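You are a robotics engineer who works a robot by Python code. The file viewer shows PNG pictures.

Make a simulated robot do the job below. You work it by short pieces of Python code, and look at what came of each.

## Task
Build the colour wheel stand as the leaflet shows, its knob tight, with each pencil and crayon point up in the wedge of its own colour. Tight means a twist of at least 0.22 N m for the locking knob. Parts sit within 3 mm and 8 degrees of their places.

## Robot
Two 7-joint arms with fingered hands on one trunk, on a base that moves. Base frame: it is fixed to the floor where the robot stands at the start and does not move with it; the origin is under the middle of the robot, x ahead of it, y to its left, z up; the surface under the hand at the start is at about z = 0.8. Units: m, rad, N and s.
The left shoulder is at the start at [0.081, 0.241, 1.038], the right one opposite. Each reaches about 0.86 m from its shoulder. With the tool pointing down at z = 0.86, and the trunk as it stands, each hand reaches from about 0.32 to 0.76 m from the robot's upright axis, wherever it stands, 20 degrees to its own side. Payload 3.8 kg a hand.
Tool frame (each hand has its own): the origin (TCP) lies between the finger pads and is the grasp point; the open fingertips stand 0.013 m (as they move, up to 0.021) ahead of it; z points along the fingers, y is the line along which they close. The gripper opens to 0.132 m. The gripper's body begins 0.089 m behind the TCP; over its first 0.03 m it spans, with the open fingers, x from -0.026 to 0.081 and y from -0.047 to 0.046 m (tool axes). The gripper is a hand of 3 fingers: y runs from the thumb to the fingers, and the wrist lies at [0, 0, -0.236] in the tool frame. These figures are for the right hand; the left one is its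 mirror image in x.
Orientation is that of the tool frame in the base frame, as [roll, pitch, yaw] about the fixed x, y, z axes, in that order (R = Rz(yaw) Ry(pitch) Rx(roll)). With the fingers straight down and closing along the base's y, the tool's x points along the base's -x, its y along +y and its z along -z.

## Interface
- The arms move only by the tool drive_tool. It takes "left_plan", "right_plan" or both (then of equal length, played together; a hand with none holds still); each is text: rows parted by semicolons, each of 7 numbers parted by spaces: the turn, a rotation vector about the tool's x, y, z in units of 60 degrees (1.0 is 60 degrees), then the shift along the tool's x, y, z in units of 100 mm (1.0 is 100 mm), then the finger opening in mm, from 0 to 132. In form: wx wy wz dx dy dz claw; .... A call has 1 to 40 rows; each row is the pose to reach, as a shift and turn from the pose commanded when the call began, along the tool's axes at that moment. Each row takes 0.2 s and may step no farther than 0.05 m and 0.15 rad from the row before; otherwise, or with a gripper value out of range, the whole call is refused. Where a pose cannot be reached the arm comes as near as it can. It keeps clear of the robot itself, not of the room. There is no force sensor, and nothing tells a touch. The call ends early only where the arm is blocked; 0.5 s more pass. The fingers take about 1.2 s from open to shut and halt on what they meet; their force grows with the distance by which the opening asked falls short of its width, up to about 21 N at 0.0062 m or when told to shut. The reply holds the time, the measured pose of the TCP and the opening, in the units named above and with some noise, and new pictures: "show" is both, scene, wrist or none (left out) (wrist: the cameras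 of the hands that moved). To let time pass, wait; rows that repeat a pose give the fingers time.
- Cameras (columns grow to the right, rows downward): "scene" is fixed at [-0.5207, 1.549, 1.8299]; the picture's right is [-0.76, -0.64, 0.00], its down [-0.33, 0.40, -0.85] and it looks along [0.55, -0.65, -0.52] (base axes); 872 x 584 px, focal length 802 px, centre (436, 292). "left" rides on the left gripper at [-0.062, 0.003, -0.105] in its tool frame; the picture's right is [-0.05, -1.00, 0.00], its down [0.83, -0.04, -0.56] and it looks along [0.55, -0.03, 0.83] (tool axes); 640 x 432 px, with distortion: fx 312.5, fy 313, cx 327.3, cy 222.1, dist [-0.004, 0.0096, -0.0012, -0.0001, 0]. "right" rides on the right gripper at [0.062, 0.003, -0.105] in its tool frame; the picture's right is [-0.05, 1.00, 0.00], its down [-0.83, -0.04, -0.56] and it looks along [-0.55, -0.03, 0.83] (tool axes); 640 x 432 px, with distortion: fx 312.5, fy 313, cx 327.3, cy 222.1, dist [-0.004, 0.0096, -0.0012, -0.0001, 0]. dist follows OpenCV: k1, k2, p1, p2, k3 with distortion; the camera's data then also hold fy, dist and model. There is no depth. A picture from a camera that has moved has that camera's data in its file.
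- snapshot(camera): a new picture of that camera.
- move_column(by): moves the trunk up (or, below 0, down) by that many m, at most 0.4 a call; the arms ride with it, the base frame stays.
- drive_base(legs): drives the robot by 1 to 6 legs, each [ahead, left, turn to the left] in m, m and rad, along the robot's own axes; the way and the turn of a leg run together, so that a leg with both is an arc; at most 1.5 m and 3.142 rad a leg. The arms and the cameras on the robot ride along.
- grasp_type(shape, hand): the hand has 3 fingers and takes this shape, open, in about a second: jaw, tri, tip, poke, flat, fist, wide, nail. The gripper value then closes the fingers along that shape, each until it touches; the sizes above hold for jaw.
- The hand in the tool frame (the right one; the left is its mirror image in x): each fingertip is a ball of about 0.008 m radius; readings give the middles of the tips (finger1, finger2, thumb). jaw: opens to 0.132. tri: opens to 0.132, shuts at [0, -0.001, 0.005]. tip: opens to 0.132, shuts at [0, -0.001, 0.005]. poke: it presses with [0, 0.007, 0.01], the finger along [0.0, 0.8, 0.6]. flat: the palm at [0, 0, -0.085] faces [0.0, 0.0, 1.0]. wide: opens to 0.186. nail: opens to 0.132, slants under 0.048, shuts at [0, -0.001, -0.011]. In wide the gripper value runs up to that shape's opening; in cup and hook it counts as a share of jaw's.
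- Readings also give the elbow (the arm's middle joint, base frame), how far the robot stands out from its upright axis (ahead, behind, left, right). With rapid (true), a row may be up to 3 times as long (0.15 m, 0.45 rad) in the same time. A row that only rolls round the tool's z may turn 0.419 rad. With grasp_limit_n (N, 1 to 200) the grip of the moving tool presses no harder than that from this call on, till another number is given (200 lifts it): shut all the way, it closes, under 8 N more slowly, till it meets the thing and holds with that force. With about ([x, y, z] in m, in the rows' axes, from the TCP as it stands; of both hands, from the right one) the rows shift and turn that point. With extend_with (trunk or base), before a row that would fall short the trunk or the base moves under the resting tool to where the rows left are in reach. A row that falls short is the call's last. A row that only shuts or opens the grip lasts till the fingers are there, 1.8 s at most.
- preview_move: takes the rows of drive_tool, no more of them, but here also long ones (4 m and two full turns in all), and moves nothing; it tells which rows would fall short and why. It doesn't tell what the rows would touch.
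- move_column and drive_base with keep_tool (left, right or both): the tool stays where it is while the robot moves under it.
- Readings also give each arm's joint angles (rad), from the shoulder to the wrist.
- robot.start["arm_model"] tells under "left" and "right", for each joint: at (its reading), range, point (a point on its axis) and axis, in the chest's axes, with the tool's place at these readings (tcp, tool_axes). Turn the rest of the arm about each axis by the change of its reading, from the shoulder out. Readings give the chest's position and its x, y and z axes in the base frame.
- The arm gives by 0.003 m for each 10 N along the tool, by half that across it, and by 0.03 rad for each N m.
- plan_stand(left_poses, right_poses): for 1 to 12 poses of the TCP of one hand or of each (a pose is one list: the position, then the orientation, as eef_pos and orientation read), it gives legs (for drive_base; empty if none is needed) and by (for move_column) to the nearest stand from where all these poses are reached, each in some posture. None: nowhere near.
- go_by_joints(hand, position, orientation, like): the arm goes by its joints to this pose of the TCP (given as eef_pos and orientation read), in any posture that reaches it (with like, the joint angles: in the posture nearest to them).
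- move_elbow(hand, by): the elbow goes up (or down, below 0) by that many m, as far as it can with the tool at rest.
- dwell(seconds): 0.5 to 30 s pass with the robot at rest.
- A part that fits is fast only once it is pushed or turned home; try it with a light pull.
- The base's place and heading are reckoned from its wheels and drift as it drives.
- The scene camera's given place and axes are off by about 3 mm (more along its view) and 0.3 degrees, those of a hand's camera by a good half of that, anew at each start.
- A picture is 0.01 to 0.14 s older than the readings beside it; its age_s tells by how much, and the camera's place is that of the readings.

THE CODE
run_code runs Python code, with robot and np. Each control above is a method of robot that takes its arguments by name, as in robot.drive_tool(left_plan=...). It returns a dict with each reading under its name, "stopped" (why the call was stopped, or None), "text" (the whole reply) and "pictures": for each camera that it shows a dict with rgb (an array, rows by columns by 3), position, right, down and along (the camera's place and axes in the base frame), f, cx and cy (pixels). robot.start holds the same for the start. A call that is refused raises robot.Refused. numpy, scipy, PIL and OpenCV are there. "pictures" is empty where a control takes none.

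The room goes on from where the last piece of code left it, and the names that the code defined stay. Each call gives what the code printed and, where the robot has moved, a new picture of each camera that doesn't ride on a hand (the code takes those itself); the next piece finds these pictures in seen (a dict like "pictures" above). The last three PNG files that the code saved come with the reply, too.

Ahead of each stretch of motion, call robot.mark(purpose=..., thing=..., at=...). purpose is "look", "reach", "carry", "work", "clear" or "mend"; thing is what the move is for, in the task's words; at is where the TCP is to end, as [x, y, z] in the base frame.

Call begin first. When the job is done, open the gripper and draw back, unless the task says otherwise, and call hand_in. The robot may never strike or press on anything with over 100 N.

Request:
begin()

```text
The code runs in /workdir/runs/start0.
clock: 0.0
left_eef_pos: [0.3275, 0.3599, 1.1435]
left_orientation: [-3.141, 0.001, 3.141]
left_grip_width: 0.1315
left_shape: jaw
left_fingertips: [[-0.012, 0.0738, 0.0052], [0.011, 0.074, 0.0047], [-0.0002, -0.0753, 0.0044]]
left_joint angles: [0.869, 2.22, 0.321, 1.777, -0.759, 2.009, -0.935]
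left_elbow: [0.1058, 0.4985, 1.2325]
right_eef_pos: [0.3724, 0.0092, 1.0882]
right_orientation: [3.141, 0.001, -3.141]
right_grip_width: 0.1319
right_shape: jaw
right_fingertips: [[0.0114, 0.0737, 0.005], [-0.0121, 0.0738, 0.0059], [0.0, -0.0748, 0.004]]
right_joint angles: [2.375, 0.674, -0.888, 1.705, 2.032, -2.011, 0.173]
right_elbow: [0.3899, -0.2534, 1.186]
trunk travel left (down, up): [-0.35, 0.132]
robot x, y, heading: [0.003, -0.0027, 0.0]
stands out: [0.459, 0.28, 0.577, 0.319]
chest position: [0.0469, -0.0005, 1.0494]
chest axes: [[0.874, 0.0, -0.4859], [0.0, 1.0, 0.0], [0.4859, 0.0, 0.874]]
at 0 s; pictures: scene
```

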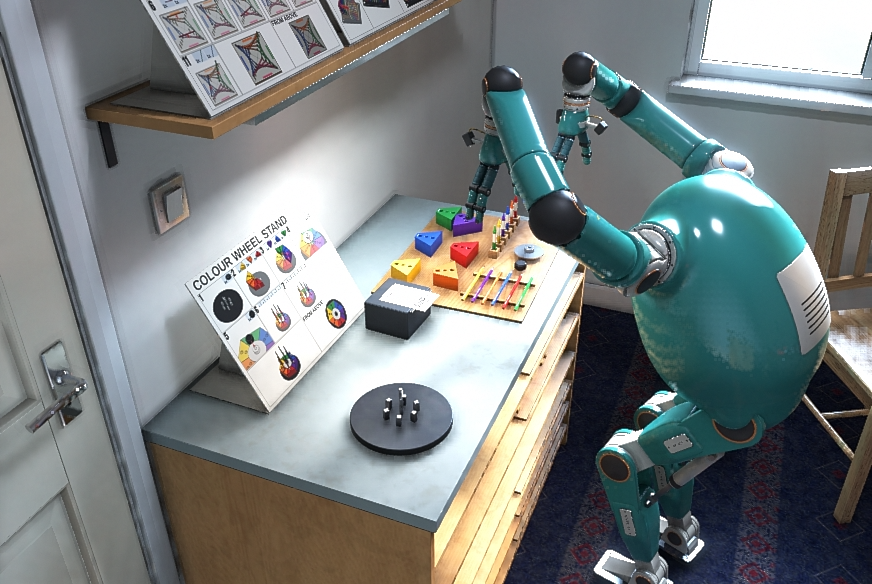

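```python
from PIL import Image
import json
print(robot.start.keys())
print(robot.start['arm_model'])
pics={}
for c in ['scene','left','right']:
    r=robot.snapshot(camera=c)
    p=r['pictures'][c]; pics[c]=p
    print({k:v for k,v in p.items() if k!='rgb'})
    Image.fromarray(p['rgb']).save(f'{c}0.png')
im=Image.fromarray(pics['scene']['rgb']).crop((170,180,380,420)).resize((1050,1200),Image.LANCZOS); im.save('leaf.png')
```

```text
dict_keys(['stopped', 'text', 'clock', 'left_eef_pos', 'left_orientation', 'left_grip_width', 'left_shape', 'left_fingertips', 'left_joint angles', 'left_elbow', 'right_eef_pos', 'right_orientation', 'right_grip_width', 'right_shape', 'right_fingertips', 'right_joint angles', 'right_elbow', 'trunk travel left (down, up)', 'robot x, y, heading', 'stands out', 'chest position', 'chest axes', 'pictures', 'arm_model'])
{'left': {'at': [0.8697, 2.22041, 0.32184, 1.77675, -0.75974, 2.00887, -0.93515], 'range': [[-1.15192, 2.96706], [-0.40143, 2.56563], [-2.56563, 2.56563], [0.03491, 2.51327], [-2.86234, 2.86234], [-2.00713, 2.00713], [-3.00197, 3.00197]], 'point': [[0.02, 0.1739, 0.0], [0.0356, 0.2408, 0.0069], [0.0103, 0.3213, 0.0542], [-0.0374, 0.498, 0.1894], [-0.0017, 0.4688, 0.2778], [0.0854, 0.3602, 0.4247], [0.1121, 0.36, 0.3766]], 'axis': [[0.0, -0.9553, -0.2955], [0.645, -0.2258, 0.73], [0.2617, -0.8323, -0.4887], [0.8851, 0.4089, -0.2224], [-0.4303, 0.5366, -0.7259], [0.5195, 0.8048, 0.2871], [-0.4861, 0.002, 0.8739]], 'slides': [False, False, False, False, False, False, False], 'tcp': [0.2003, 0.3597, 0.2182], 'tool_axes': [[-0.8739, -0.0002, -0.4861], [0.0008, 1.0, -0.0018], [0.4861, -0.002, -0.8739]]}, 'right': {'at': [2.37592, 0.67405, -0.8875, 1.70484, 2.03069, -2.00992, 0.17279], 'range': [[-1.15192, 2.96706], [-0.40143, 2.56563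], [-2.56563, 2.56563], [0.03491, 2.51327], [-2.86234, 2.86234], [-2.00713, 2.00713], [-3.00197, 3.00197]], 'point': [[0.02, -0.1739, 0.0], [0.0341, -0.2325, 0.0335], [0.0965, -0.2471, 0.106], [0.2345, -0.2551, 0.2869], [0.2197, -0.1711, 0.3386], [0.1504, 0.0093, 0.3985], [0.1771, 0.0093, 0.3504]], 'axis': [[0.0, -0.9553, 0.2955], [0.721, -0.2048, -0.662], [0.6451, -0.1507, 0.7491], [-0.7189, -0.4517, 0.5283], [-0.3427, 0.8916, 0.2961], [0.861, 0.172, 0.4786], [0.4858, 0.0, -0.8741]], 'slides': [False, False, False, False, False, False, False], 'tcp': [0.2652, 0.0093, 0.1919], 'tool_axes': [[-0.8741, 0.0, -0.4858], [0.0, 1.0, 0.0], [0.4858, 0.0, -0.8741]]}}
{'position': array([-0.5207,  1.549 ,  1.8299]), 'right': array([-0.7642, -0.6449,  0.    ]), 'down': array([-0.3349,  0.3969, -0.8546]), 'along': array([ 0.5511, -0.6531, -0.5193]), 'f': 802.3, 'cx': 436.0, 'cy': 292.0, 'age_s': 0.034}
{'position': array([0.3883, 0.3626, 1.248 ]), 'right': array([ 5.260e-02, -9.986e-01,  8.000e-04]), 'down': array([-0.8307, -0.0434,  0.555 ]), 'along': array([-0.5541, -0.0299, -0.8319]), 'f': 312.5, 'cx': 327.3, 'cy': 222.1, 'fy': 313.0, 'dist': array([-0.004 ,  0.0096, -0.0012, -0.0001,  0.    ]), 'model': 'radial', 'age_s': 0.026}
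{'position': array([0.3093, 0.0128, 1.1925]), 'right': array([0.0516, 0.9987, 0.0013]), 'down': array([ 0.8304, -0.0437,  0.5553]), 'along': array([ 0.5547, -0.0276, -0.8317]), 'f': 312.5, 'cx': 327.3, 'cy': 222.1, 'fy': 313.0, 'dist': array([-0.004 ,  0.0096, -0.0012, -0.0001,  0.    ]), 'model': 'radial', 'age_s': 0.046}
at 0 s; pictures: left0.png, right0.png, leaf.png
```

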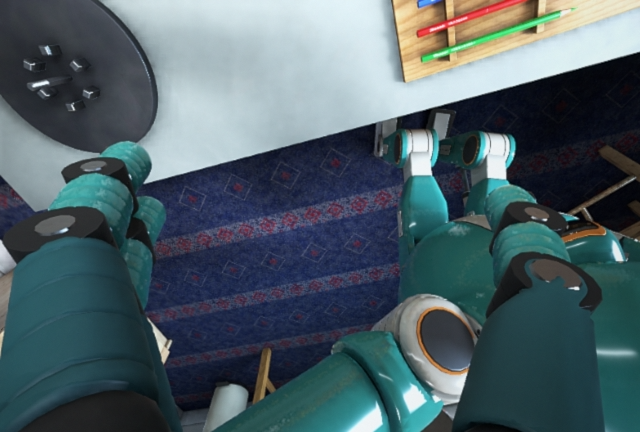

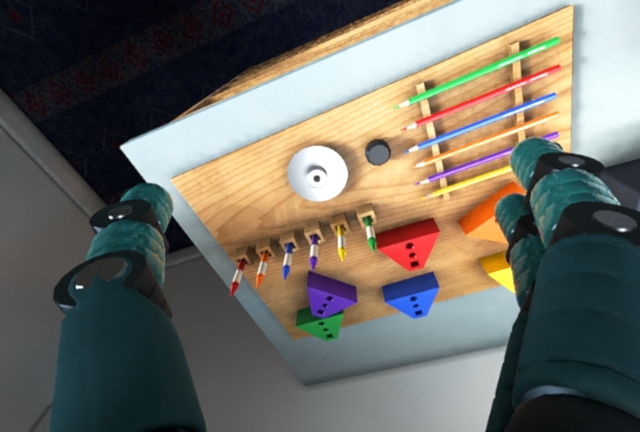

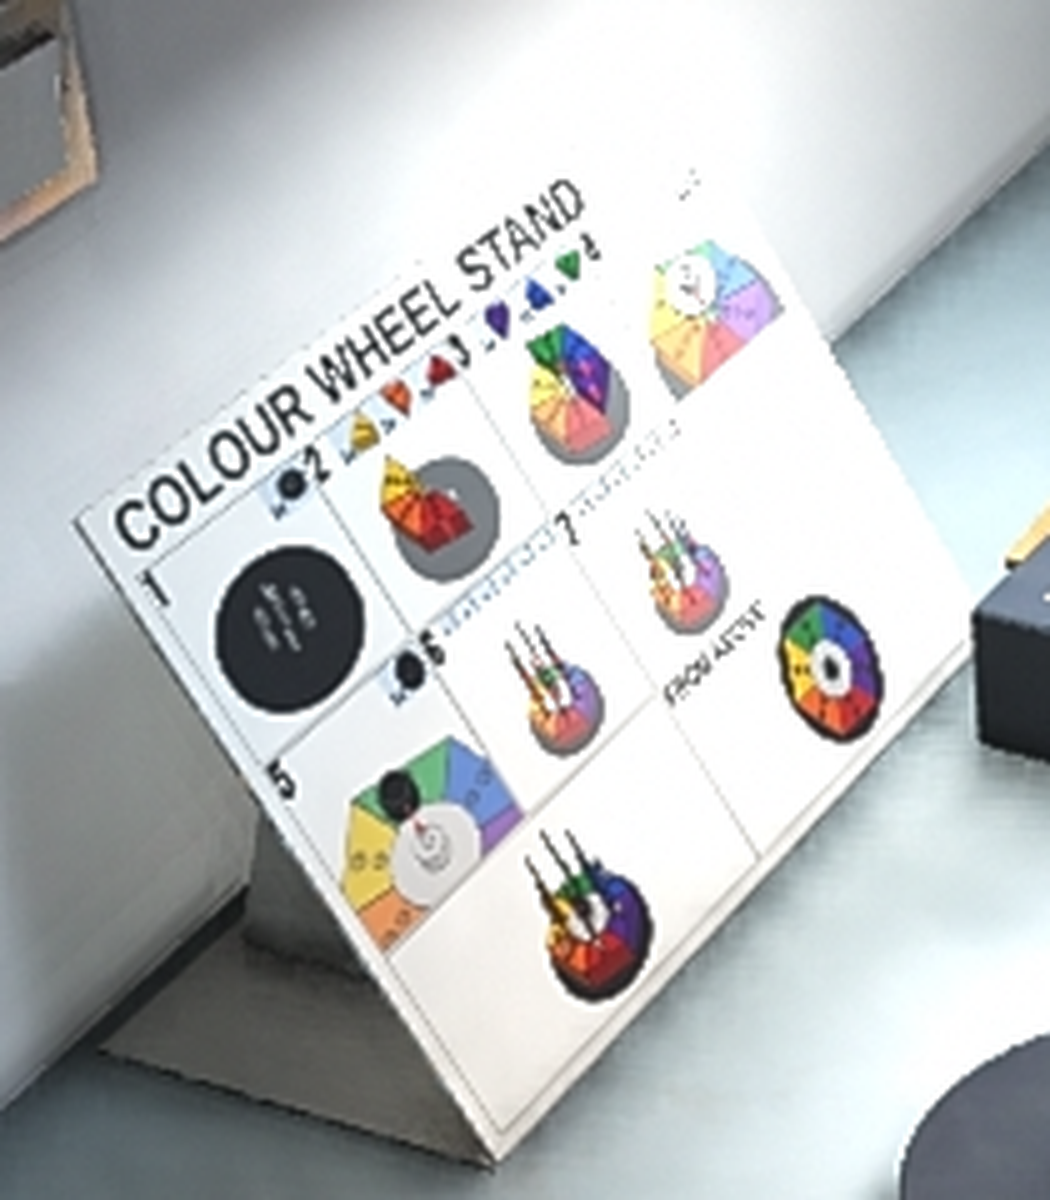

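```python
import cv2
from scipy.spatial.transform import Rotation as Rot
np.set_printoptions(precision=4,suppress=True,linewidth=160)
def ray(p,u,v):
    if 'dist' in p:
        K=np.array([[p['f'],0,p['cx']],[0,p['fy'],p['cy']],[0,0,1]])
        x,y=cv2.undistortPoints(np.array([[[u,v]]],float),K,np.array(p['dist']))[0,0]
    else:
        x=(u-p['cx'])/p['f']; y=(v-p['cy'])/p['f']
    d=p['along']+x*p['right']+y*p['down']
    return np.array(p['position']),d/np.linalg.norm(d)
def onz(p,u,v,z):
    o,d=ray(p,u,v); return o+d*(z-o[2])/d[2]
def proj(p,P):
    P=np.atleast_2d(P)-p['position']
    c=np.stack([P@p['right'],P@p['down'],P@p['along']],1)
    if 'dist' in p:
        K=np.array([[p['f'],0,p['cx']],[0,p['fy'],p['cy']],[0,0,1]])
        return cv2.projectPoints(c,np.zeros(3),np.zeros(3),K,np.array(p['dist']))[0][:,0]
    return np.stack([p['cx']+p['f']*c[:,0]/c[:,2],p['cy']+p['f']*c[:,1]/c[:,2]],1)
def tri(obs):
    A=np.zeros((3,3));b=np.zeros(3)
    for p,u,v in obs:
        o,d=ray(p,u,v);M=np.eye(3)-np.outer(d,d);A+=M;b+=M@o
    X=np.linalg.solve(A,b)
    return X,[proj(p,X)[0]-[u,v] for p,u,v in obs]
from PIL import ImageDraw
def crop(p,box,s,name,grid=True,pts=None,gam=1.0,lines=None):
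    rgb=p['rgb'] if isinstance(p,dict) else p
    if gam!=1.0: rgb=(255*(rgb/255.)**gam)
    im=Image.fromarray(np.clip(rgb,0,255).astype(np.uint8)).crop(box)
    im=im.resize((int(im.width*s),int(im.height*s)),Image.BICUBIC)
    d=ImageDraw.Draw(im)
    f=lambda u,v:((u+.5-box[0])*s,(v+.5-box[1])*s)
    if grid:
        st=10 if s>=5 else 20
        for u in range((box[0]//st+1)*st,box[2],st):
            x=f(u,0)[0]; d.line([x,0,x,8],fill=(255,0,255)); d.text((x+2,8),str(u),fill=(255,0,255))
        for v in range((box[1]//st+1)*st,box[3],st):
            y=f(0,v)[1]; d.line([0,y,8,y],fill=(255,0,255)); d.text((10,y-5),str(v),fill=(255,0,255))
    if pts is not None:
        for u,v in pts:
            x,y=f(u,v); d.ellipse([x-2,y-2,x+2,y+2],fill=(0,255,255))
    if lines is not None:
        for L in lines:
            d.line([f(u,v) for u,v in L],fill=(0,255,255))
    im.save(name)
def snap(c,n=1):
    ps=[robot.snapshot(camera=c)['pictures'][c] for i in range(n)]
    p=dict(ps[-1]); p['rgb']=np.mean([q['rgb'] for q in ps],0).round().astype(np.uint8)
    for k in ['position','right','down','along']: p[k]=np.mean([q[k] for q in ps],0)
    return p
S0=snap('scene',5); R0=snap('right',5); L0=snap('left',5)
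crop(S0,(360,180,570,340),6,'a.png')
crop(R0,(200,10,600,360),3,'b.png')
crop(S0,(340,370,470,470),8,'c.png')
print(tri([(S0,520,266),(R0,377,151)]))
print(tri([(S0,521,322),(R0,574,5),(L0,405,82)]))
```

```text
(array([0.4511, 0.0662, 0.8357]), [array([0.8139, 0.4532]), array([0.625 , 1.8393])])
(array([0.3184, 0.2565, 0.8183]), [array([-0.7847,  0.8756]), array([0.9864, 1.6877]), array([2.1153, 2.1122])])
at 0 s; pictures: a.png, b.png, c.png
```

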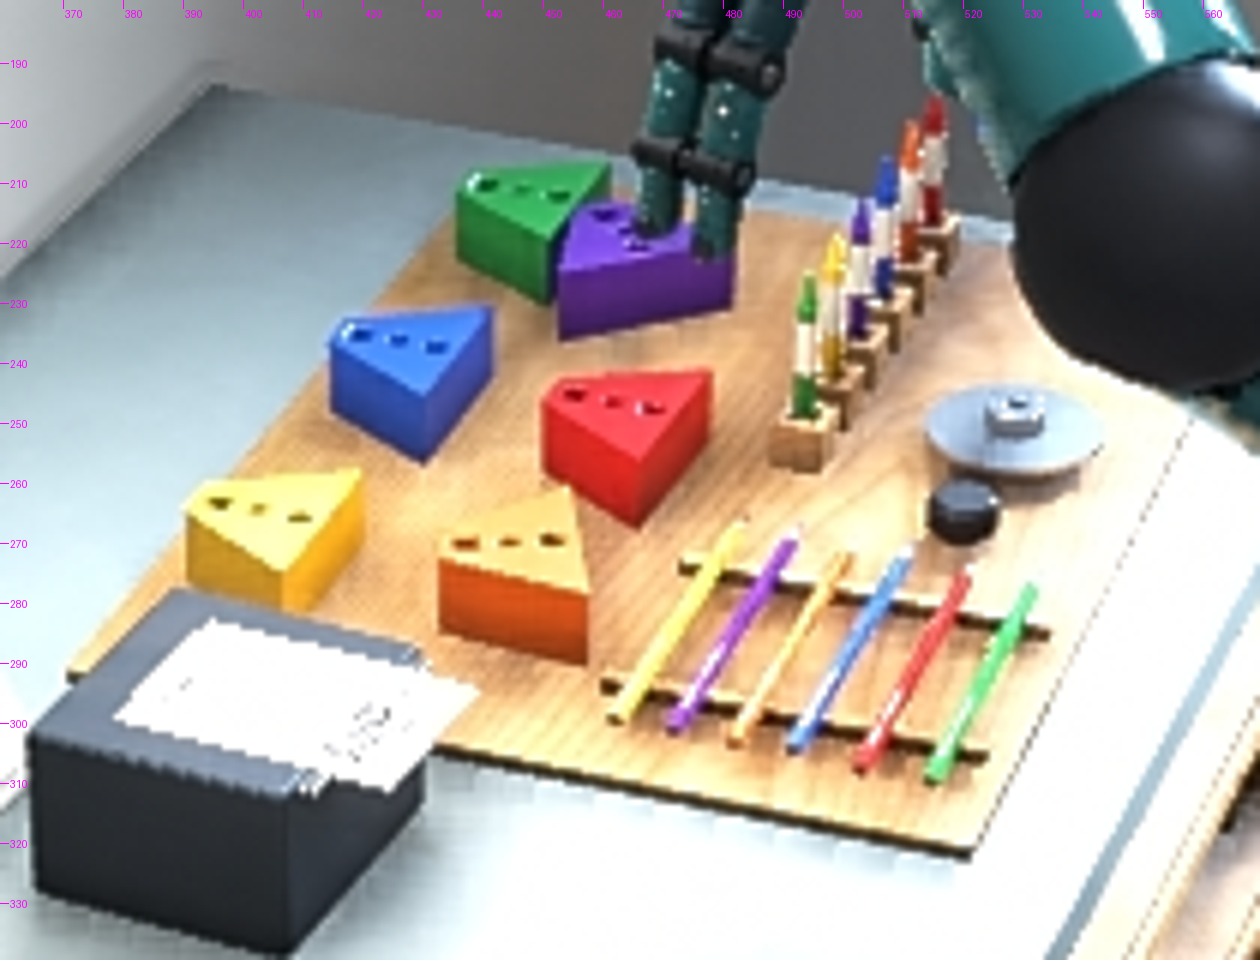

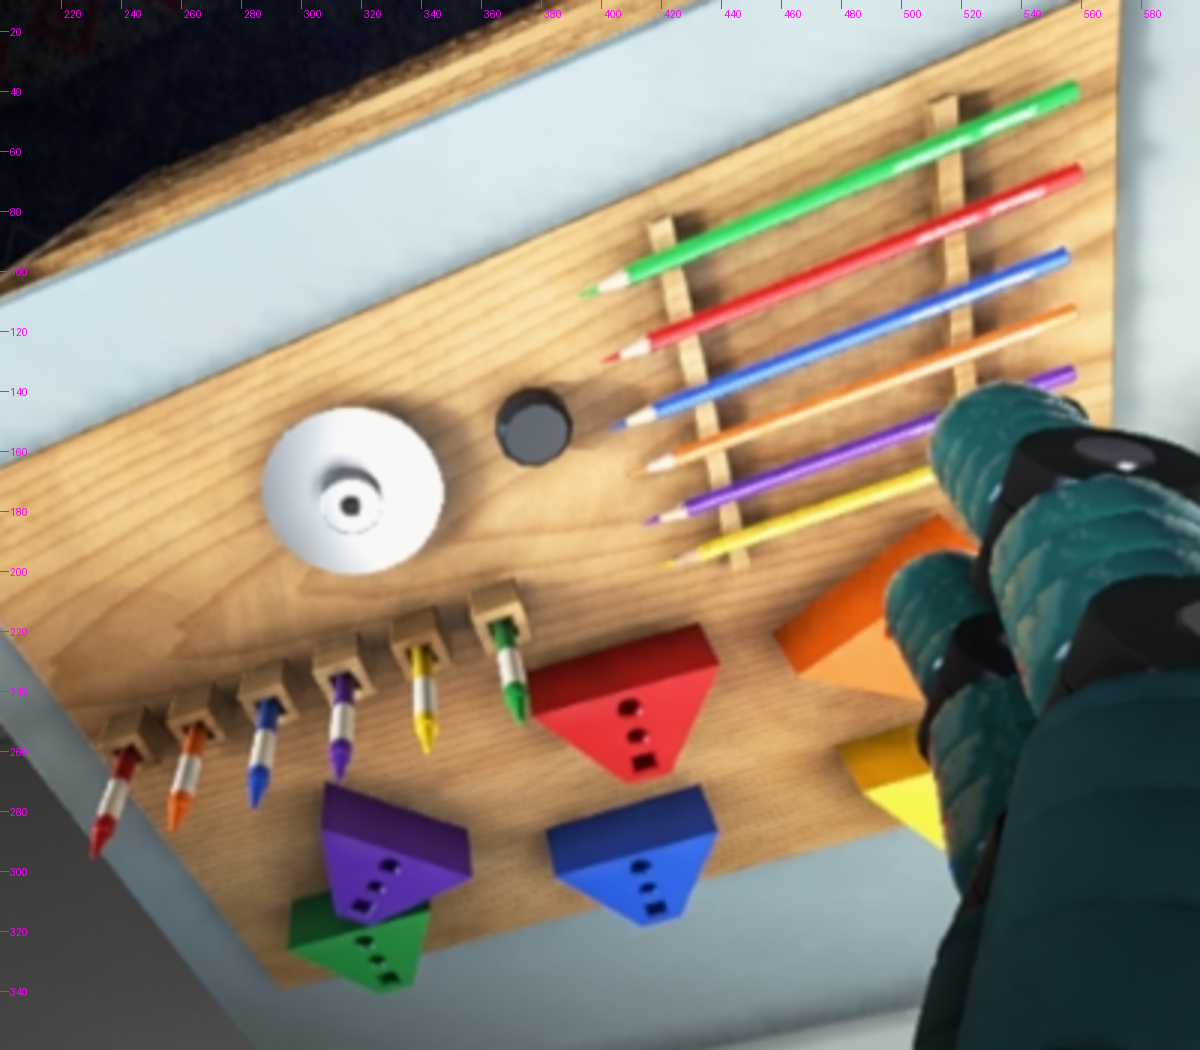

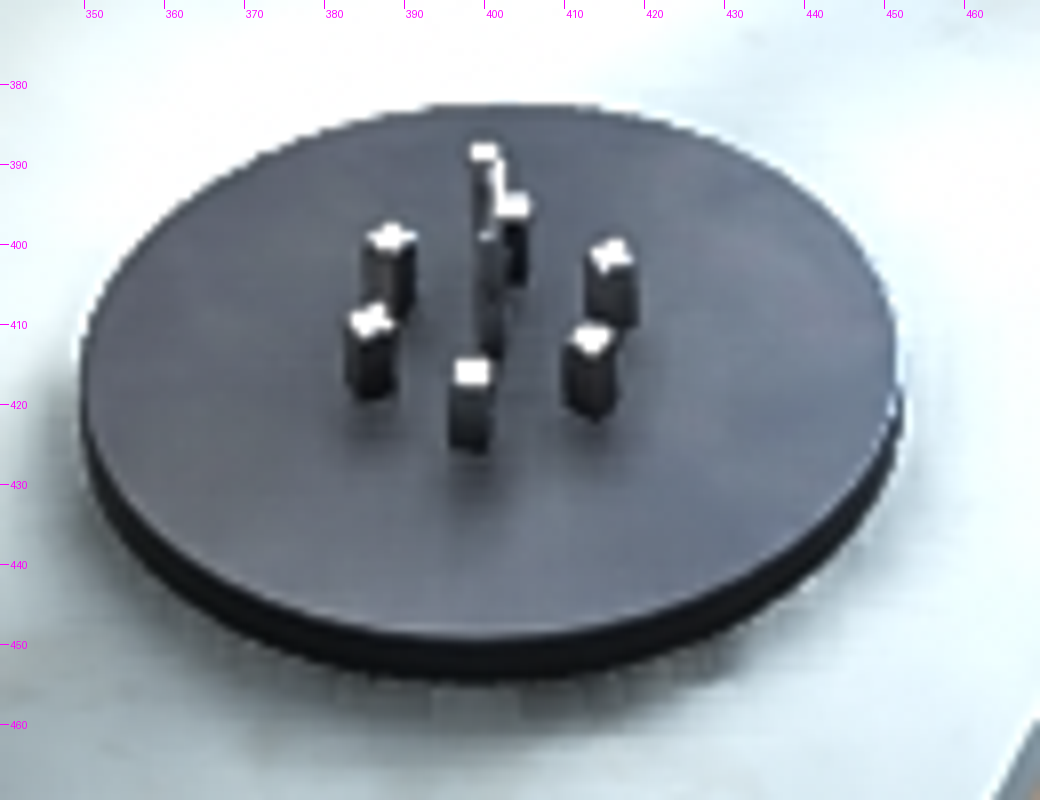

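```python
crop(L0,(0,0,170,160),7,'a.png',gam=0.7)
# rectify leaflet
print('table corners',[onz(S0,u,v,0.81) for u,v in [(143,428),(437,523),(395,193)]])
print('leaf bottom',onz(S0,268,412,0.81),onz(S0,366,306,0.81))
print('disc',onz(S0,400.5,415,0.82))
print('box',[onz(S0,u,v,0.81) for u,v in [(365,328),(407,339),(430,314)]])
print(tri([(S0,400,388),(L0,30,86)]))
src=np.float32([[184,284],[303,205],[369,302],[269,413]])
M=cv2.getPerspectiveTransform(src,np.float32([[0,0],[1200,0],[1200,900],[0,900]]))
Image.fromarray(cv2.warpPerspective(S0['rgb'],M,(1200,900),flags=cv2.INTER_CUBIC)).save('b.png')
# top view from scene
def topview(p,z,x0,x1,y0,y1,res,name):
    xs=np.arange(x1,x0,-res); ys=np.arange(y1,y0,-res)
    X,Y=np.meshgrid(xs,ys,indexing='ij')
    P=np.stack([X.ravel(),Y.ravel(),np.full(X.size,z)],1)
    uv=proj(p,P).reshape(len(xs),len(ys),2).astype(np.float32)
    im=cv2.remap(p['rgb'],uv[...,0],uv[...,1],cv2.INTER_CUBIC)
    if name:
        I=Image.fromarray(im); d=ImageDraw.Draw(I)
        st=0.1 if (x1-x0)>0.5 else (0.05 if (x1-x0)>0.2 else 0.01)
        for x in np.arange(np.ceil(x0/st)*st,x1,st):
            r=(x1-x)/res; d.line([0,r,10,r],fill=(255,0,255)); d.text((12,r-5),f'{x:.2f}',fill=(255,0,255))
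        for y in np.arange(np.ceil(y0/st)*st,y1,st):
            c=(y1-y)/res; d.line([c,0,c,10],fill=(255,0,255)); d.text((c-10,12),f'{y:.2f}',fill=(255,0,255))
        I.save(name)
    return im
topview(S0,0.815,0.0,1.0,-0.4,1.0,0.001,'c.png')
```

```text
table corners [array([0.667 , 1.0111, 0.81  ]), array([0.0839, 0.8299, 0.81  ]), array([ 1.0355, -0.1   ,  0.81  ])]
leaf bottom [0.5211 0.8261 0.81  ] [0.6476 0.4228 0.81  ]
disc [0.3079 0.6736 0.82  ]
box [array([0.5834, 0.4915, 0.81  ]), array([0.4808, 0.4625, 0.81  ]), array([0.5084, 0.3512, 0.81  ])]
(array([0.3055, 0.6753, 0.8882]), [array([0.0174, 0.0209]), array([ 0.0226, -0.0491])])
at 0 s; pictures: a.png, b.png, c.png
```

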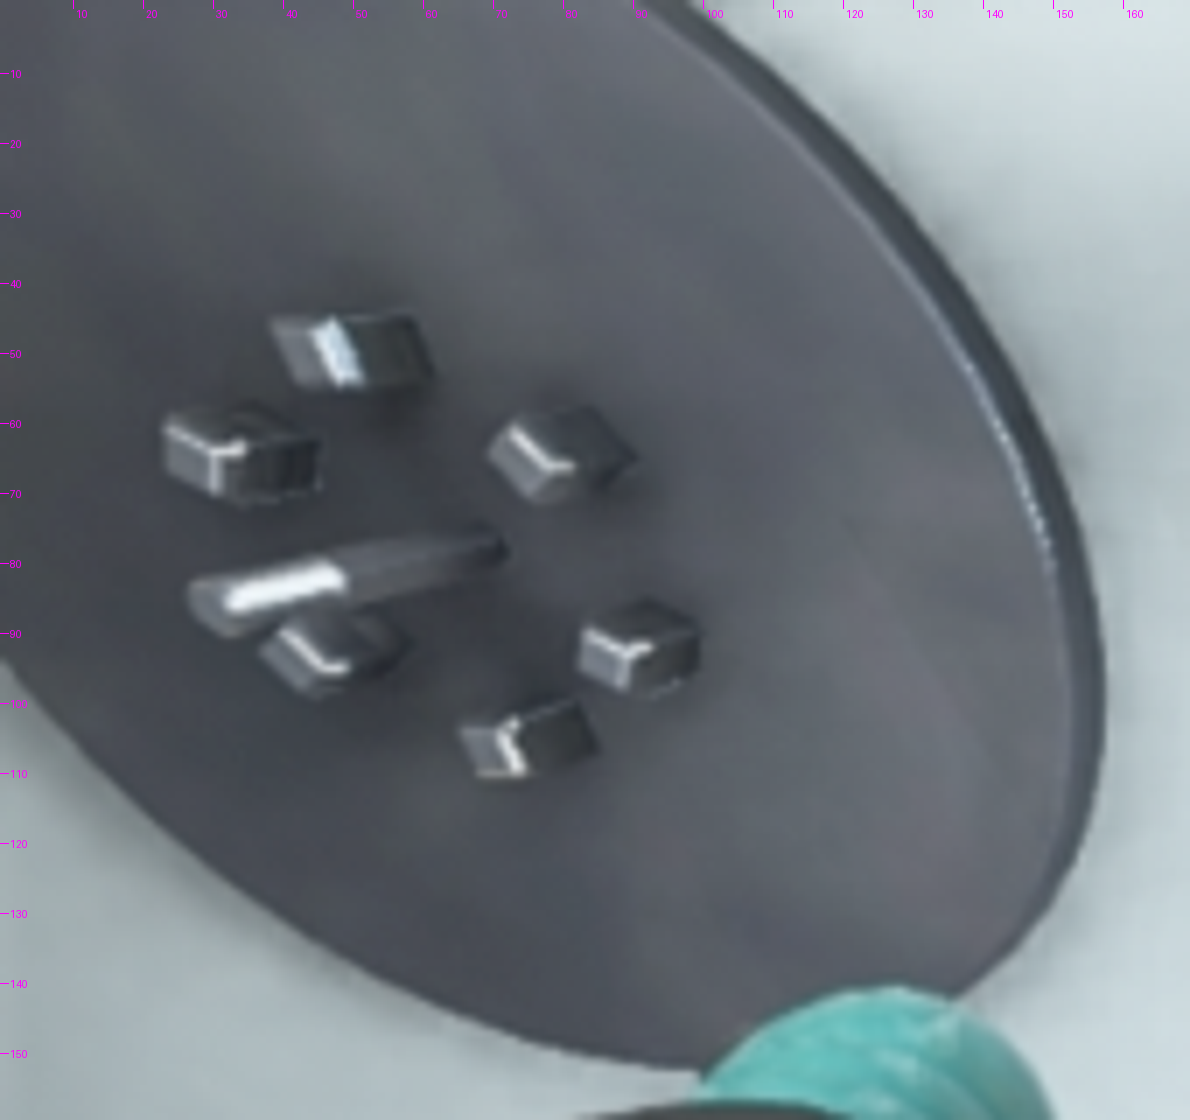

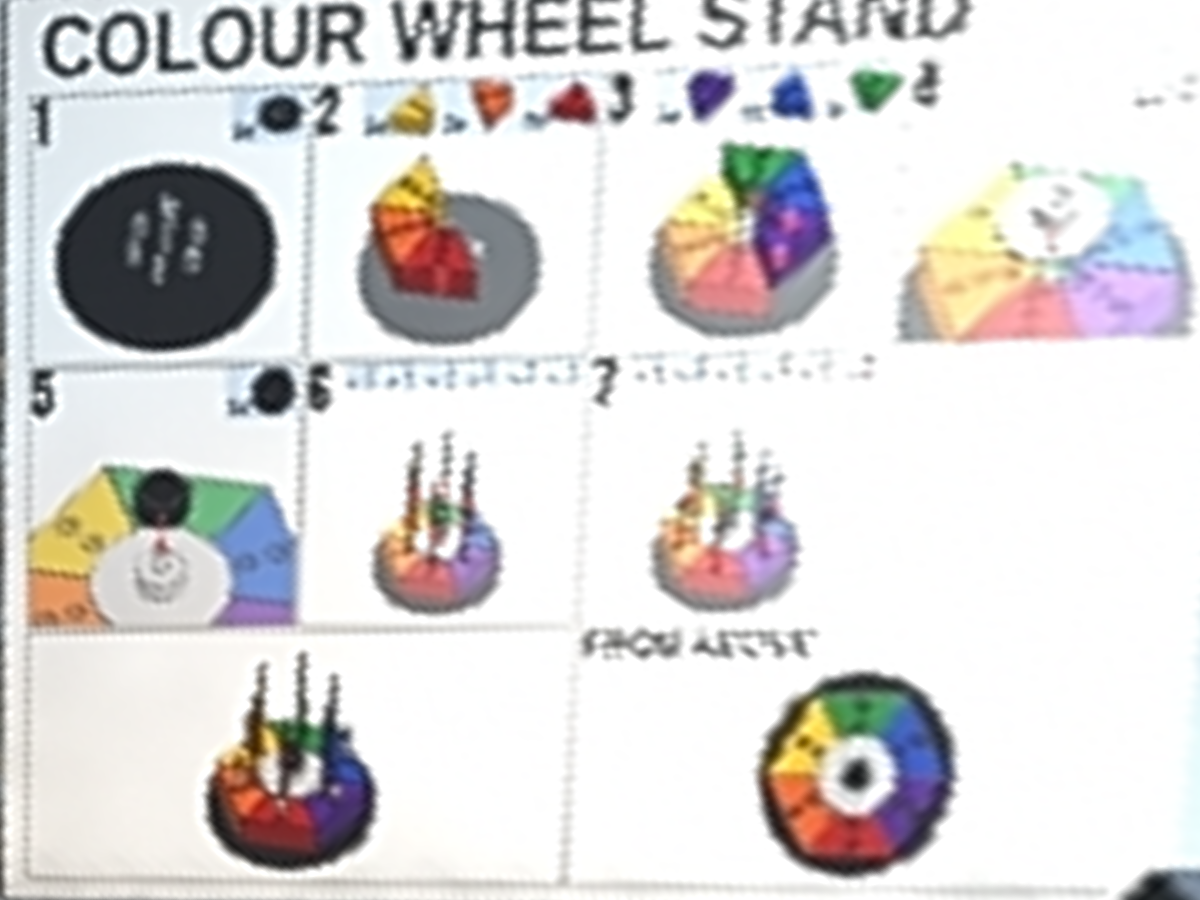

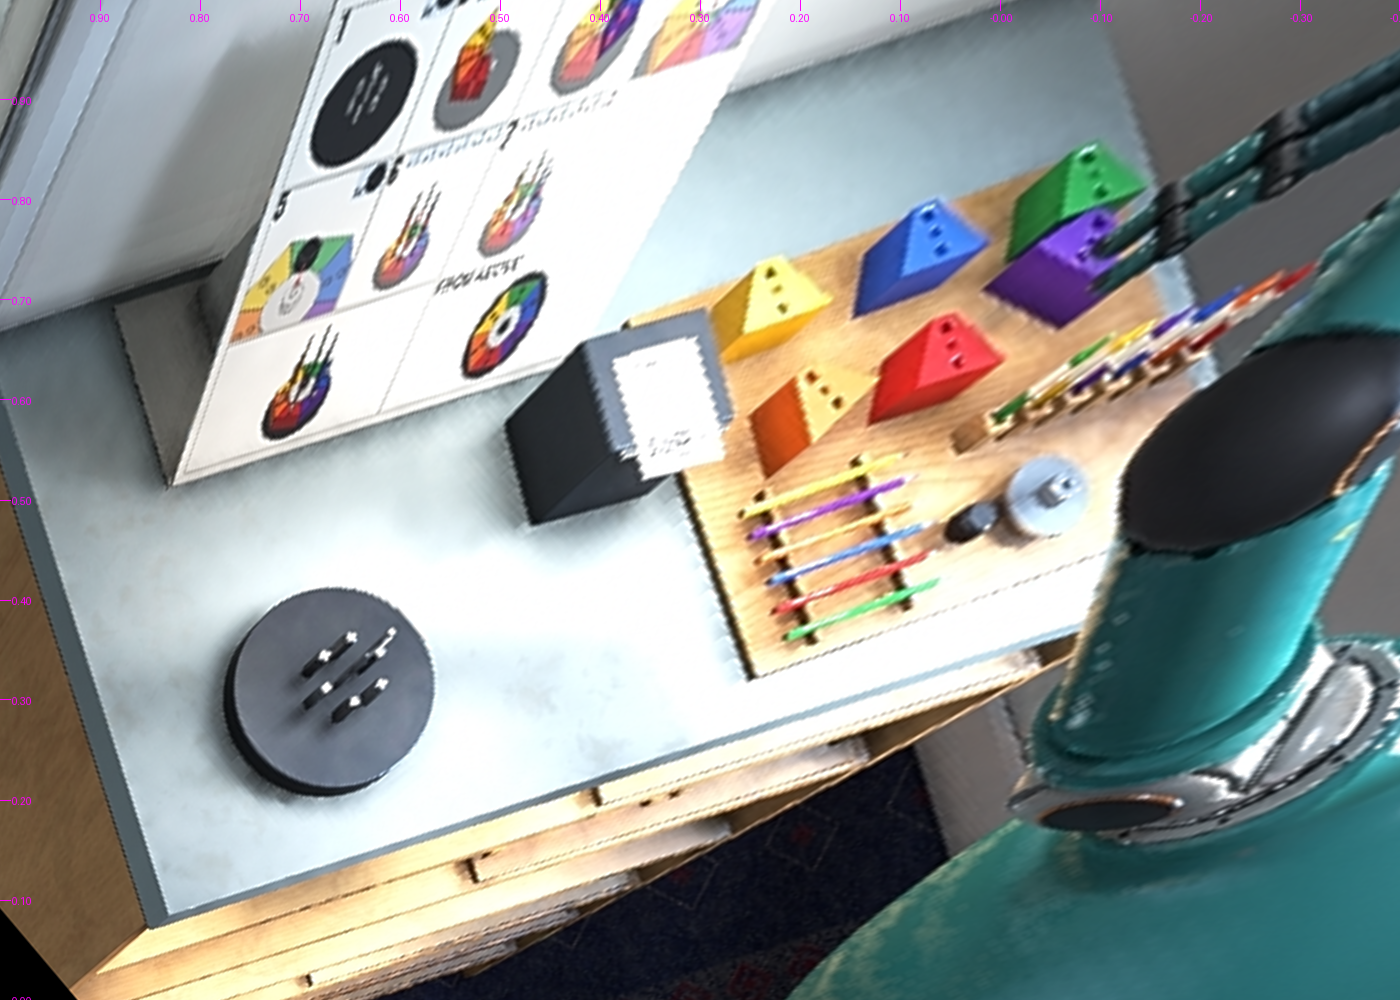

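```python
import time, os
print(os.cpu_count())
def zc(box,s,x,y): return (box[0]+x/s-0.5, box[1]+y/s-0.5)
bS=(360,180,570,340); bR=(200,10,600,360)
def T(a,b): 
    X,e=tri([(S0,*zc(bS,6,*a)),(R0,*zc(bR,3,*b))]); return X,np.round(np.concatenate(e),1)
for n,a,b in [('red sq',(573,394),(643,761)),('red mid',(612,401),(636,736)),('red out',(650,408),(629,707)),('red cL',(636,463),(719,662)),('red cR',(712,370),(533,717)),('red cLb',(636,527),(700,624)),
   ('blue sq',(358,334),(656,908)),('blue out',(436,346),(640,867)),('blue cL',(425,392),(717,831)),('blue cR',(493,306),(556,876)),('blue cLb',(425,464),(700,786)),
   ('green sq',(484,184),(388,978)),('green out',(558,195),(364,941)),('purple sq',(604,214),(361,906)),
   ('cap top',(1015,405),(350,505)),('knob top',(964,496),(535,434)),
   ('cr green tip',(810,272),(523,724)),('cr yel tip',(838,233),(427,753)),('cr pur tip',(863,198),(339,782)),('cr blue tip',(887,156),(254,808)),('cr or tip',(911,120),(173,832)),('cr red tip',(936,95),(94,858)),
   ('pg end',(935,777),(1075,89)),('pr end',(864,767),(1078,172)),('pb end',(796,747),(1066,256)),('po',(738,741),(1073,312)),('pp',(677,728),(1073,374))]:
    print(n,*T(a,b))
```

```text
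2
red sq [0.6153 0.1219 0.858 ] [1.3 1.6 0.7 3.6]
red mid [0.5984 0.1167 0.8588] [1.2 1.4 0.7 3.4]
red out [0.5811 0.1119 0.8593] [1.4 1.5 0.8 3.7]
red cL [0.5591 0.1498 0.8569] [1.3 1.3 0.8 3.3]
red cR [0.5824 0.0681 0.8604] [1.1 1.2 0.6 2.9]
red cLb [0.5584 0.1498 0.8267] [1.2 1.2 0.7 2.9]
blue sq [0.7225 0.1398 0.8572] [1.1 1.9 0.5 3.7]
blue out [0.6881 0.1275 0.8585] [1.1 1.8 0.5 3.6]
blue cL [0.6635 0.1635 0.8589] [1.2 1.8 0.7 3.6]
blue cR [0.6917 0.0841 0.8596] [1.2 1.8 0.5 3.8]
blue cLb [0.6633 0.1643 0.8251] [1.1 1.4 0.6 2.9]
green sq [ 0.7739 -0.008   0.859 ] [1.1 2.2 0.1 4.2]
green out [ 0.7387 -0.0193  0.8604] [1.2 2.1 0.2 4.2]
purple sq [ 0.7109 -0.019   0.8596] [1.3 2.1 0.3 4.3]
cap top [ 0.476  -0.0078  0.8507] [1.  0.6 0.9 2.4]
knob top [0.4512 0.0659 0.8463] [0.9 0.5 0.7 2.2]
cr green tip [0.5415 0.0554 0.9156] [1.2 1.3 0.8 3.8]
cr yel tip [0.554  0.0184 0.9159] [1.2 1.3 0.7 3.8]
cr pur tip [ 0.5671 -0.0172  0.9157] [1.1 1.2 0.6 3.5]
cr blue tip [ 0.5787 -0.0524  0.9184] [1.4 1.6 0.6 4.6]
cr or tip [ 0.5904 -0.0874  0.9194] [1.5 1.8 0.6 5.1]
cr red tip [ 0.6045 -0.1247  0.9161] [1.  1.2 0.3 3.4]
pg end [0.3443 0.2391 0.8362] [0.4 0.2 0.2 1. ]
pr end [0.3697 0.2499 0.8354] [0.5 0.3 0.3 1.3]
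pb end [0.3976 0.2557 0.8356] [0.7 0.4 0.4 1.6]
po [0.418  0.2659 0.8349] [0.7 0.5 0.4 1.6]
pp [0.4417 0.2741 0.8351] [0.7 0.5 0.4 1.5]
at 0 s; pictures: none, as the robot has not moved
```

```python
TH=np.radians(17.3); U=np.array([np.cos(TH),np.sin(TH),0]); V=np.array([-np.sin(TH),np.cos(TH),0]); Z=np.array([0,0,1.])
def Rdown(yaw_y):
    # fingers down, tool y pointing to heading yaw_y (deg)
    a=np.radians(yaw_y); y=np.array([np.cos(a),np.sin(a),0]); z=np.array([0,0,-1.]); return np.stack([np.cross(y,z),y,z],1)
def rpy(R): return Rot.from_matrix(R).as_euler('xyz')
def pose(p,R): return [float(x) for x in p]+[float(x) for x in rpy(R)]
C=np.array([0.306,0.675,0.83])
picks={'yellow':([0.68,0.262,0.86],197+0),'orange':([0.56,0.22,0.86],170),'red':([0.593,0.115,0.86],197),'purple':([0.69,-0.01,0.86],165),'blue':([0.70,0.132,0.86],197),'green':([0.752,-0.015,0.86],197)}
ang={'red':197,'orange':137,'yellow':77,'green':17,'blue':-43,'purple':-103}
def placeP(c): 
    a=np.radians(ang[c]); return C+0.055*np.array([np.cos(a),np.sin(a),0])+[0,0,0.03]
for hand in ['left','right']:
  for c in picks:
    ps=[pose(picks[c][0],Rdown(picks[c][1])),pose(placeP(c),Rdown(ang[c]))]
    r=robot.plan_stand(**{hand+'_poses':ps}); print(hand,c,r['text'])
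  ps=[pose(picks[c][0],Rdown(picks[c][1])) for c in picks]+[pose(placeP(c),Rdown(ang[c])) for c in picks]
  r=robot.plan_stand(**{hand+'_poses':ps}); print(hand,'all',r['text'])
print(r.keys())
```

```text
left yellow legs: [[0.0, 0.075, 0.0], [0.0, 0.0, -0.524]]
by: 0.0
left orange legs: [[0.0, 0.075, 0.0]]
by: 0.0
left red legs: [[0.0, 0.0, -0.262]]
by: 0.0
left purple legs: [[0.075, -0.075, 0.0], [0.0, 0.0, -0.262]]
by: 0.0
left blue legs: [[0.0, 0.0, -0.524]]
by: 0.0
left green legs: [[0.0, 0.15, 0.0], [0.0, 0.0, -1.047]]
by: 0.0
left all legs: [[0.0, 0.15, 0.0], [0.0, 0.0, -1.047]]
by: 0.0
right yellow legs: [[0.0, 0.15, 0.0], [0.0, 0.0, 1.571]]
by: 0.0
right orange legs: [[-0.075, 0.375, 0.0], [0.0, 0.0, 0.524]]
by: 0.0
right red legs: [[-0.075, 0.375, 0.0], [0.0, 0.0, 0.524]]
by: 0.0
right purple legs: [[0.0, 0.15, 0.0], [0.0, 0.0, 1.047]]
by: 0.0
right blue legs: [[0.0, 0.075, 0.0], [0.0, 0.0, 1.571]]
by: 0.0
right green legs: [[0.0, 0.15, 0.0], [0.0, 0.0, 1.571]]
by: 0.0
right all legs: [[0.0, 0.15, 0.0], [0.0, 0.0, 1.571]]
by: 0.0
dict_keys(['stopped', 'text', 'legs', 'by', 'pictures'])
at 0 s; pictures: scene
```

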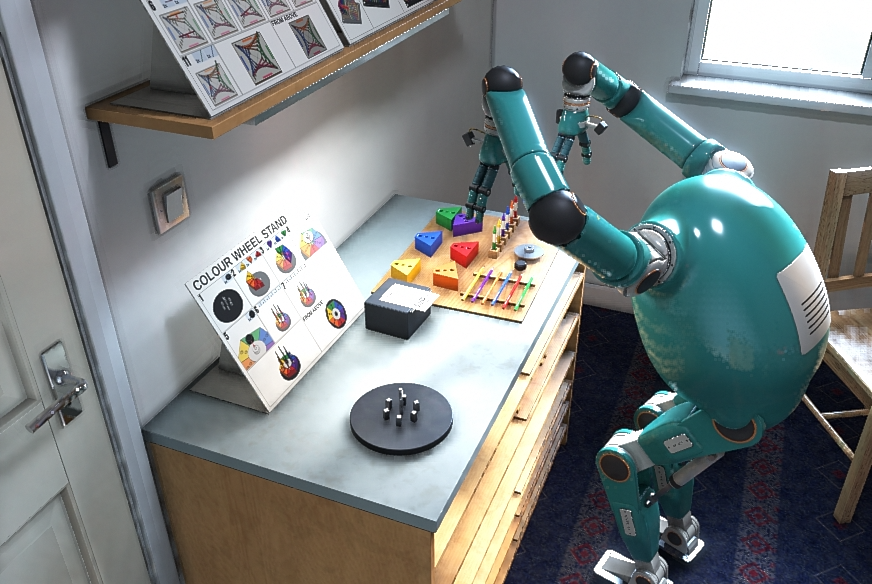

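```python
AM=robot.start['arm_model']
def rotm(a,t):
    K=np.array([[0,-a[2],a[1]],[a[2],0,-a[0]],[-a[1],a[0],0]]); return np.eye(3)+np.sin(t)*K+(1-np.cos(t))*K@K
class Arm:
    def __init__(s,h):
        m=AM[h]; s.h=h; s.at=np.array(m['at']); s.rng=np.array(m['range']); s.pt=np.array(m['point']); s.ax=np.array(m['axis']); s.ax/=np.linalg.norm(s.ax,axis=1)[:,None]
        s.tcp=np.array(m['tcp']); s.R=np.array(m['tool_axes']).T
    def fk(s,q):
        R=np.eye(3);t=np.zeros(3);P=[];A=[]
        for i in range(7):
            P.append(R@s.pt[i]+t);A.append(R@s.ax[i])
            Ri=rotm(s.ax[i],q[i]-s.at[i]); t=t+R@(s.pt[i]-Ri@s.pt[i]); R=R@Ri
        return R@s.tcp+t,R@s.R,np.array(P),np.array(A)
    def ik(s,p,Rt,q0,it=60,cen=0.05):
        q=np.array(q0,float); mid=s.rng.mean(1); hw=(s.rng[:,1]-s.rng[:,0])/2
        for k in range(it):
            t,R,P,A=s.fk(q); E=Rt@R.T
            w=Rot.from_matrix(E).as_rotvec()
            e=np.r_[p-t,0.3*w]
            J=np.vstack([np.cross(A,t-P).T,0.3*A.T])
            x=(q-mid)/hw
            W=1/(1+30*np.abs(x)**12)
            Jw=J*W
            Ji=W[:,None]*(Jw.T@np.linalg.inv(Jw@Jw.T+1e-4*np.eye(6)))
            dq=Ji@e
            g=-cen*np.sign(x)*np.abs(x)**5*3 if k<it-6 else np.zeros(7)
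            dq+=(np.eye(7)-np.linalg.pinv(J)@J)@g
            n=np.abs(dq).max()
            if n>0.3: dq*=0.3/n
            q=np.clip(q+dq,s.rng[:,0],s.rng[:,1])
        t,R,P,A=s.fk(q)
        err=np.linalg.norm(p-t)+0.3*Rot.from_matrix(Rt@R.T).magnitude()
        return q,err,np.minimum(q-s.rng[:,0],s.rng[:,1]-q).min()
ARM={h:Arm(h) for h in ['left','right']}
Rch=np.array(robot.start['chest axes']).T; pch=np.array([0.044,0.0,1.0494])
def chest(st):
    Rb=rotm(Z,st[2]); return Rb@pch+[st[0],st[1],0],Rb@Rch
pc,Rc=np.array(robot.start['chest position']),Rch
for h in ARM:
    t,R,P,A=ARM[h].fk(ARM[h].at); print(pc+Rc@t); print(pc+P@Rc.T); print(np.linalg.norm(np.diff(P,axis=0),axis=1), np.linalg.norm(P[3]-P[1]),np.linalg.norm(P[5]-P[3]))
```

```text
[0.328  0.3592 1.1428]
[[0.0644 0.1734 1.0397]
 [0.0814 0.2403 1.0381]
 [0.0822 0.3208 1.0918]
 [0.1062 0.4975 1.2331]
 [0.1804 0.4683 1.293 ]
 [0.3279 0.3597 1.3791]
 [0.3279 0.3595 1.3241]]
[0.069  0.0967 0.2275 0.0997 0.2024 0.055 ] 0.323708340949071 0.29905646624007315
[0.3719 0.0088 1.0883]
[[ 0.0644 -0.1744  1.0397]
 [ 0.093  -0.233   1.0621]
 [ 0.1827 -0.2476  1.0952]
 [ 0.3913 -0.2556  1.1862]
 [ 0.4034 -0.1716  1.2386]
 [ 0.372   0.0088  1.3246]
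 [ 0.3719  0.0088  1.2696]]
[0.069  0.0968 0.2277 0.0997 0.2023 0.055 ] 0.32385564685519996 0.2990563993630633
at 0 s; pictures: none, as the robot has not moved
```

```python
bC=(340,370,470,470); bL=(0,0,170,160)
pegS=[(512,205),(610,252),(592,336),(471,370),(370,320),(390,236)]
pegL=[(512,462),(603,658),(486,752),(288,660),(192,456),(295,350)]
pg=[]
for a,b in zip(pegS,pegL):
    X,e=tri([(S0,*zc(bC,8,*a)),(L0,*zc(bL,7,*b))]); pg.append(X); print(X,np.round(np.concatenate(e),1))
pg=np.array(pg); c=pg.mean(0); print(c,np.linalg.norm((pg-c)[:,:2],axis=1),np.degrees(np.arctan2(*(pg-c)[:,1::-1].T)))
print('post top',tri([(S0,*zc(bC,8,484,151)),(L0,*zc(bL,7,212,608))]))
print('post bot',tri([(S0,*zc(bC,8,491,352)),(L0,*zc(bL,7,487,548))]))
print('feet',[onz(S0,u,v,z) for u,v,z in [(597,562,0.03),(612,550,0.03),(703,545,0.03),(690,565,0.03)]])
print('knee',tri([(S0,612,465),(L0,392,148)]))
topview(R0,0.859,0.5,0.82,-0.1,0.3,0.0003,'a.png')
crop(S0,(480,330,780,584),4,'b.png')
```

```text
[0.3211 0.6508 0.8484] [-0.4 -0.1  0.8  0.7]
[0.2913 0.6483 0.8477] [-0.3 -0.1  0.6  0.4]
[0.2741 0.6745 0.8477] [-0.4 -0.1  0.7  0.5]
[0.2876 0.7019 0.8475] [-0.3 -0.1  0.6  0.4]
[0.3186 0.7032 0.8469] [-0.2 -0.1  0.5  0.4]
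[0.3354 0.6784 0.8484] [-0.3 -0.1  0.6  0.5]
[0.3047 0.6762 0.8478] [0.0303 0.031  0.0307 0.0309 0.0304 0.0308] [ -57.106  -115.6384 -176.8512  123.6505   62.6978    4.1855]
post top (array([0.305 , 0.6759, 0.8879]), [array([-0.0066,  0.0137]), array([ 0.0737, -0.01  ])])
post bot (array([0.3042, 0.6763, 0.8275]), [array([0.0088, 0.0217]), array([ 0.0336, -0.0341])])
feet [array([0.1151, 0.1014, 0.03  ]), array([0.1043, 0.0374, 0.03  ]), array([-0.0845, -0.1454,  0.03  ]), array([-0.087 , -0.0556,  0.03  ])]
knee (array([0.094 , 0.1682, 0.4501]), [array([-3.508 ,  1.3449]), array([2.1209, 2.6708])])
at 0 s; pictures: a.png, b.png
```

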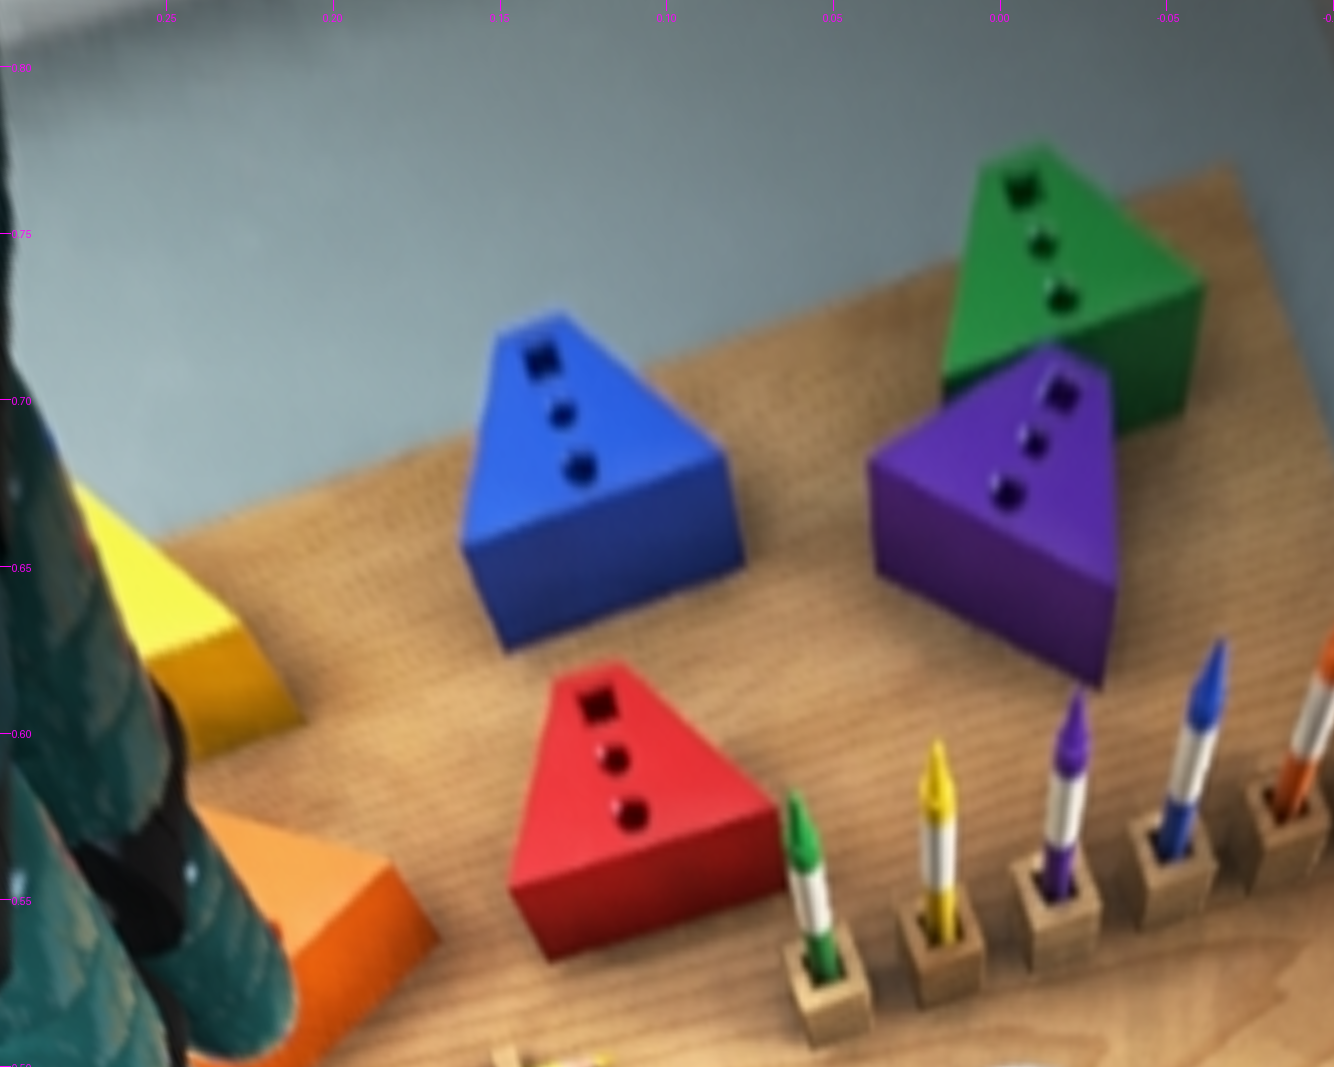

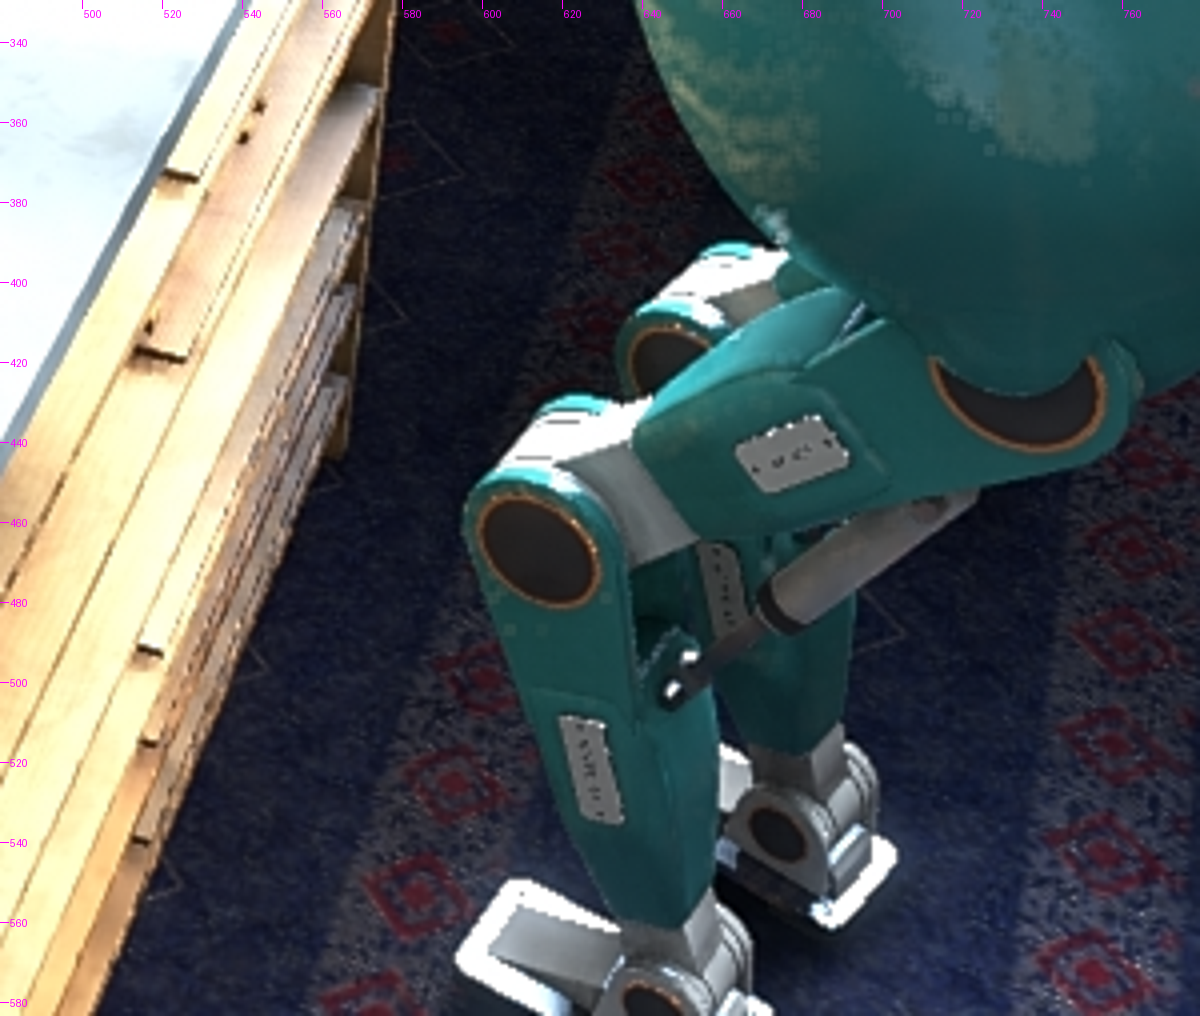

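```python
def getR(r,h): return Rot.from_euler('xyz',r[h+'_orientation']).as_matrix()
def sphere_outline(p,c,r,n=40):
    d=c-p['position'];D=np.linalg.norm(d);d/=D
    a=np.cross(d,[0.3,0.2,1]);a/=np.linalg.norm(a);b=np.cross(d,a)
    t=np.linspace(0,2*np.pi,n)
    rr=r*np.sqrt(1-(r/D)**2); cc=c-d*r*r/D
    return proj(p,cc+rr*(np.outer(np.cos(t),a)+np.outer(np.sin(t),b)))
st=robot.start
Rl=getR(st,'left'); pl=np.array(st['left_eef_pos'])
lines=[]
for tip in st['left_fingertips']:
    for dz in [0,-0.015,-0.03]:
        lines.append(sphere_outline(L0,pl+Rl@(np.array(tip)+[0,0,dz]),0.008))
crop(L0,(0,100,640,432),2,'a.png',lines=lines,gam=0.7)
lines=[]
for tip in st['left_fingertips']:
    for dz in [0]:
        lines.append(sphere_outline(S0,pl+Rl@(np.array(tip)+[0,0,dz]),0.008))
crop(S0,(450,90,620,230),7,'b.png',lines=lines,gam=0.6)
```

```text
at 0 s; pictures: a.png, b.png
```

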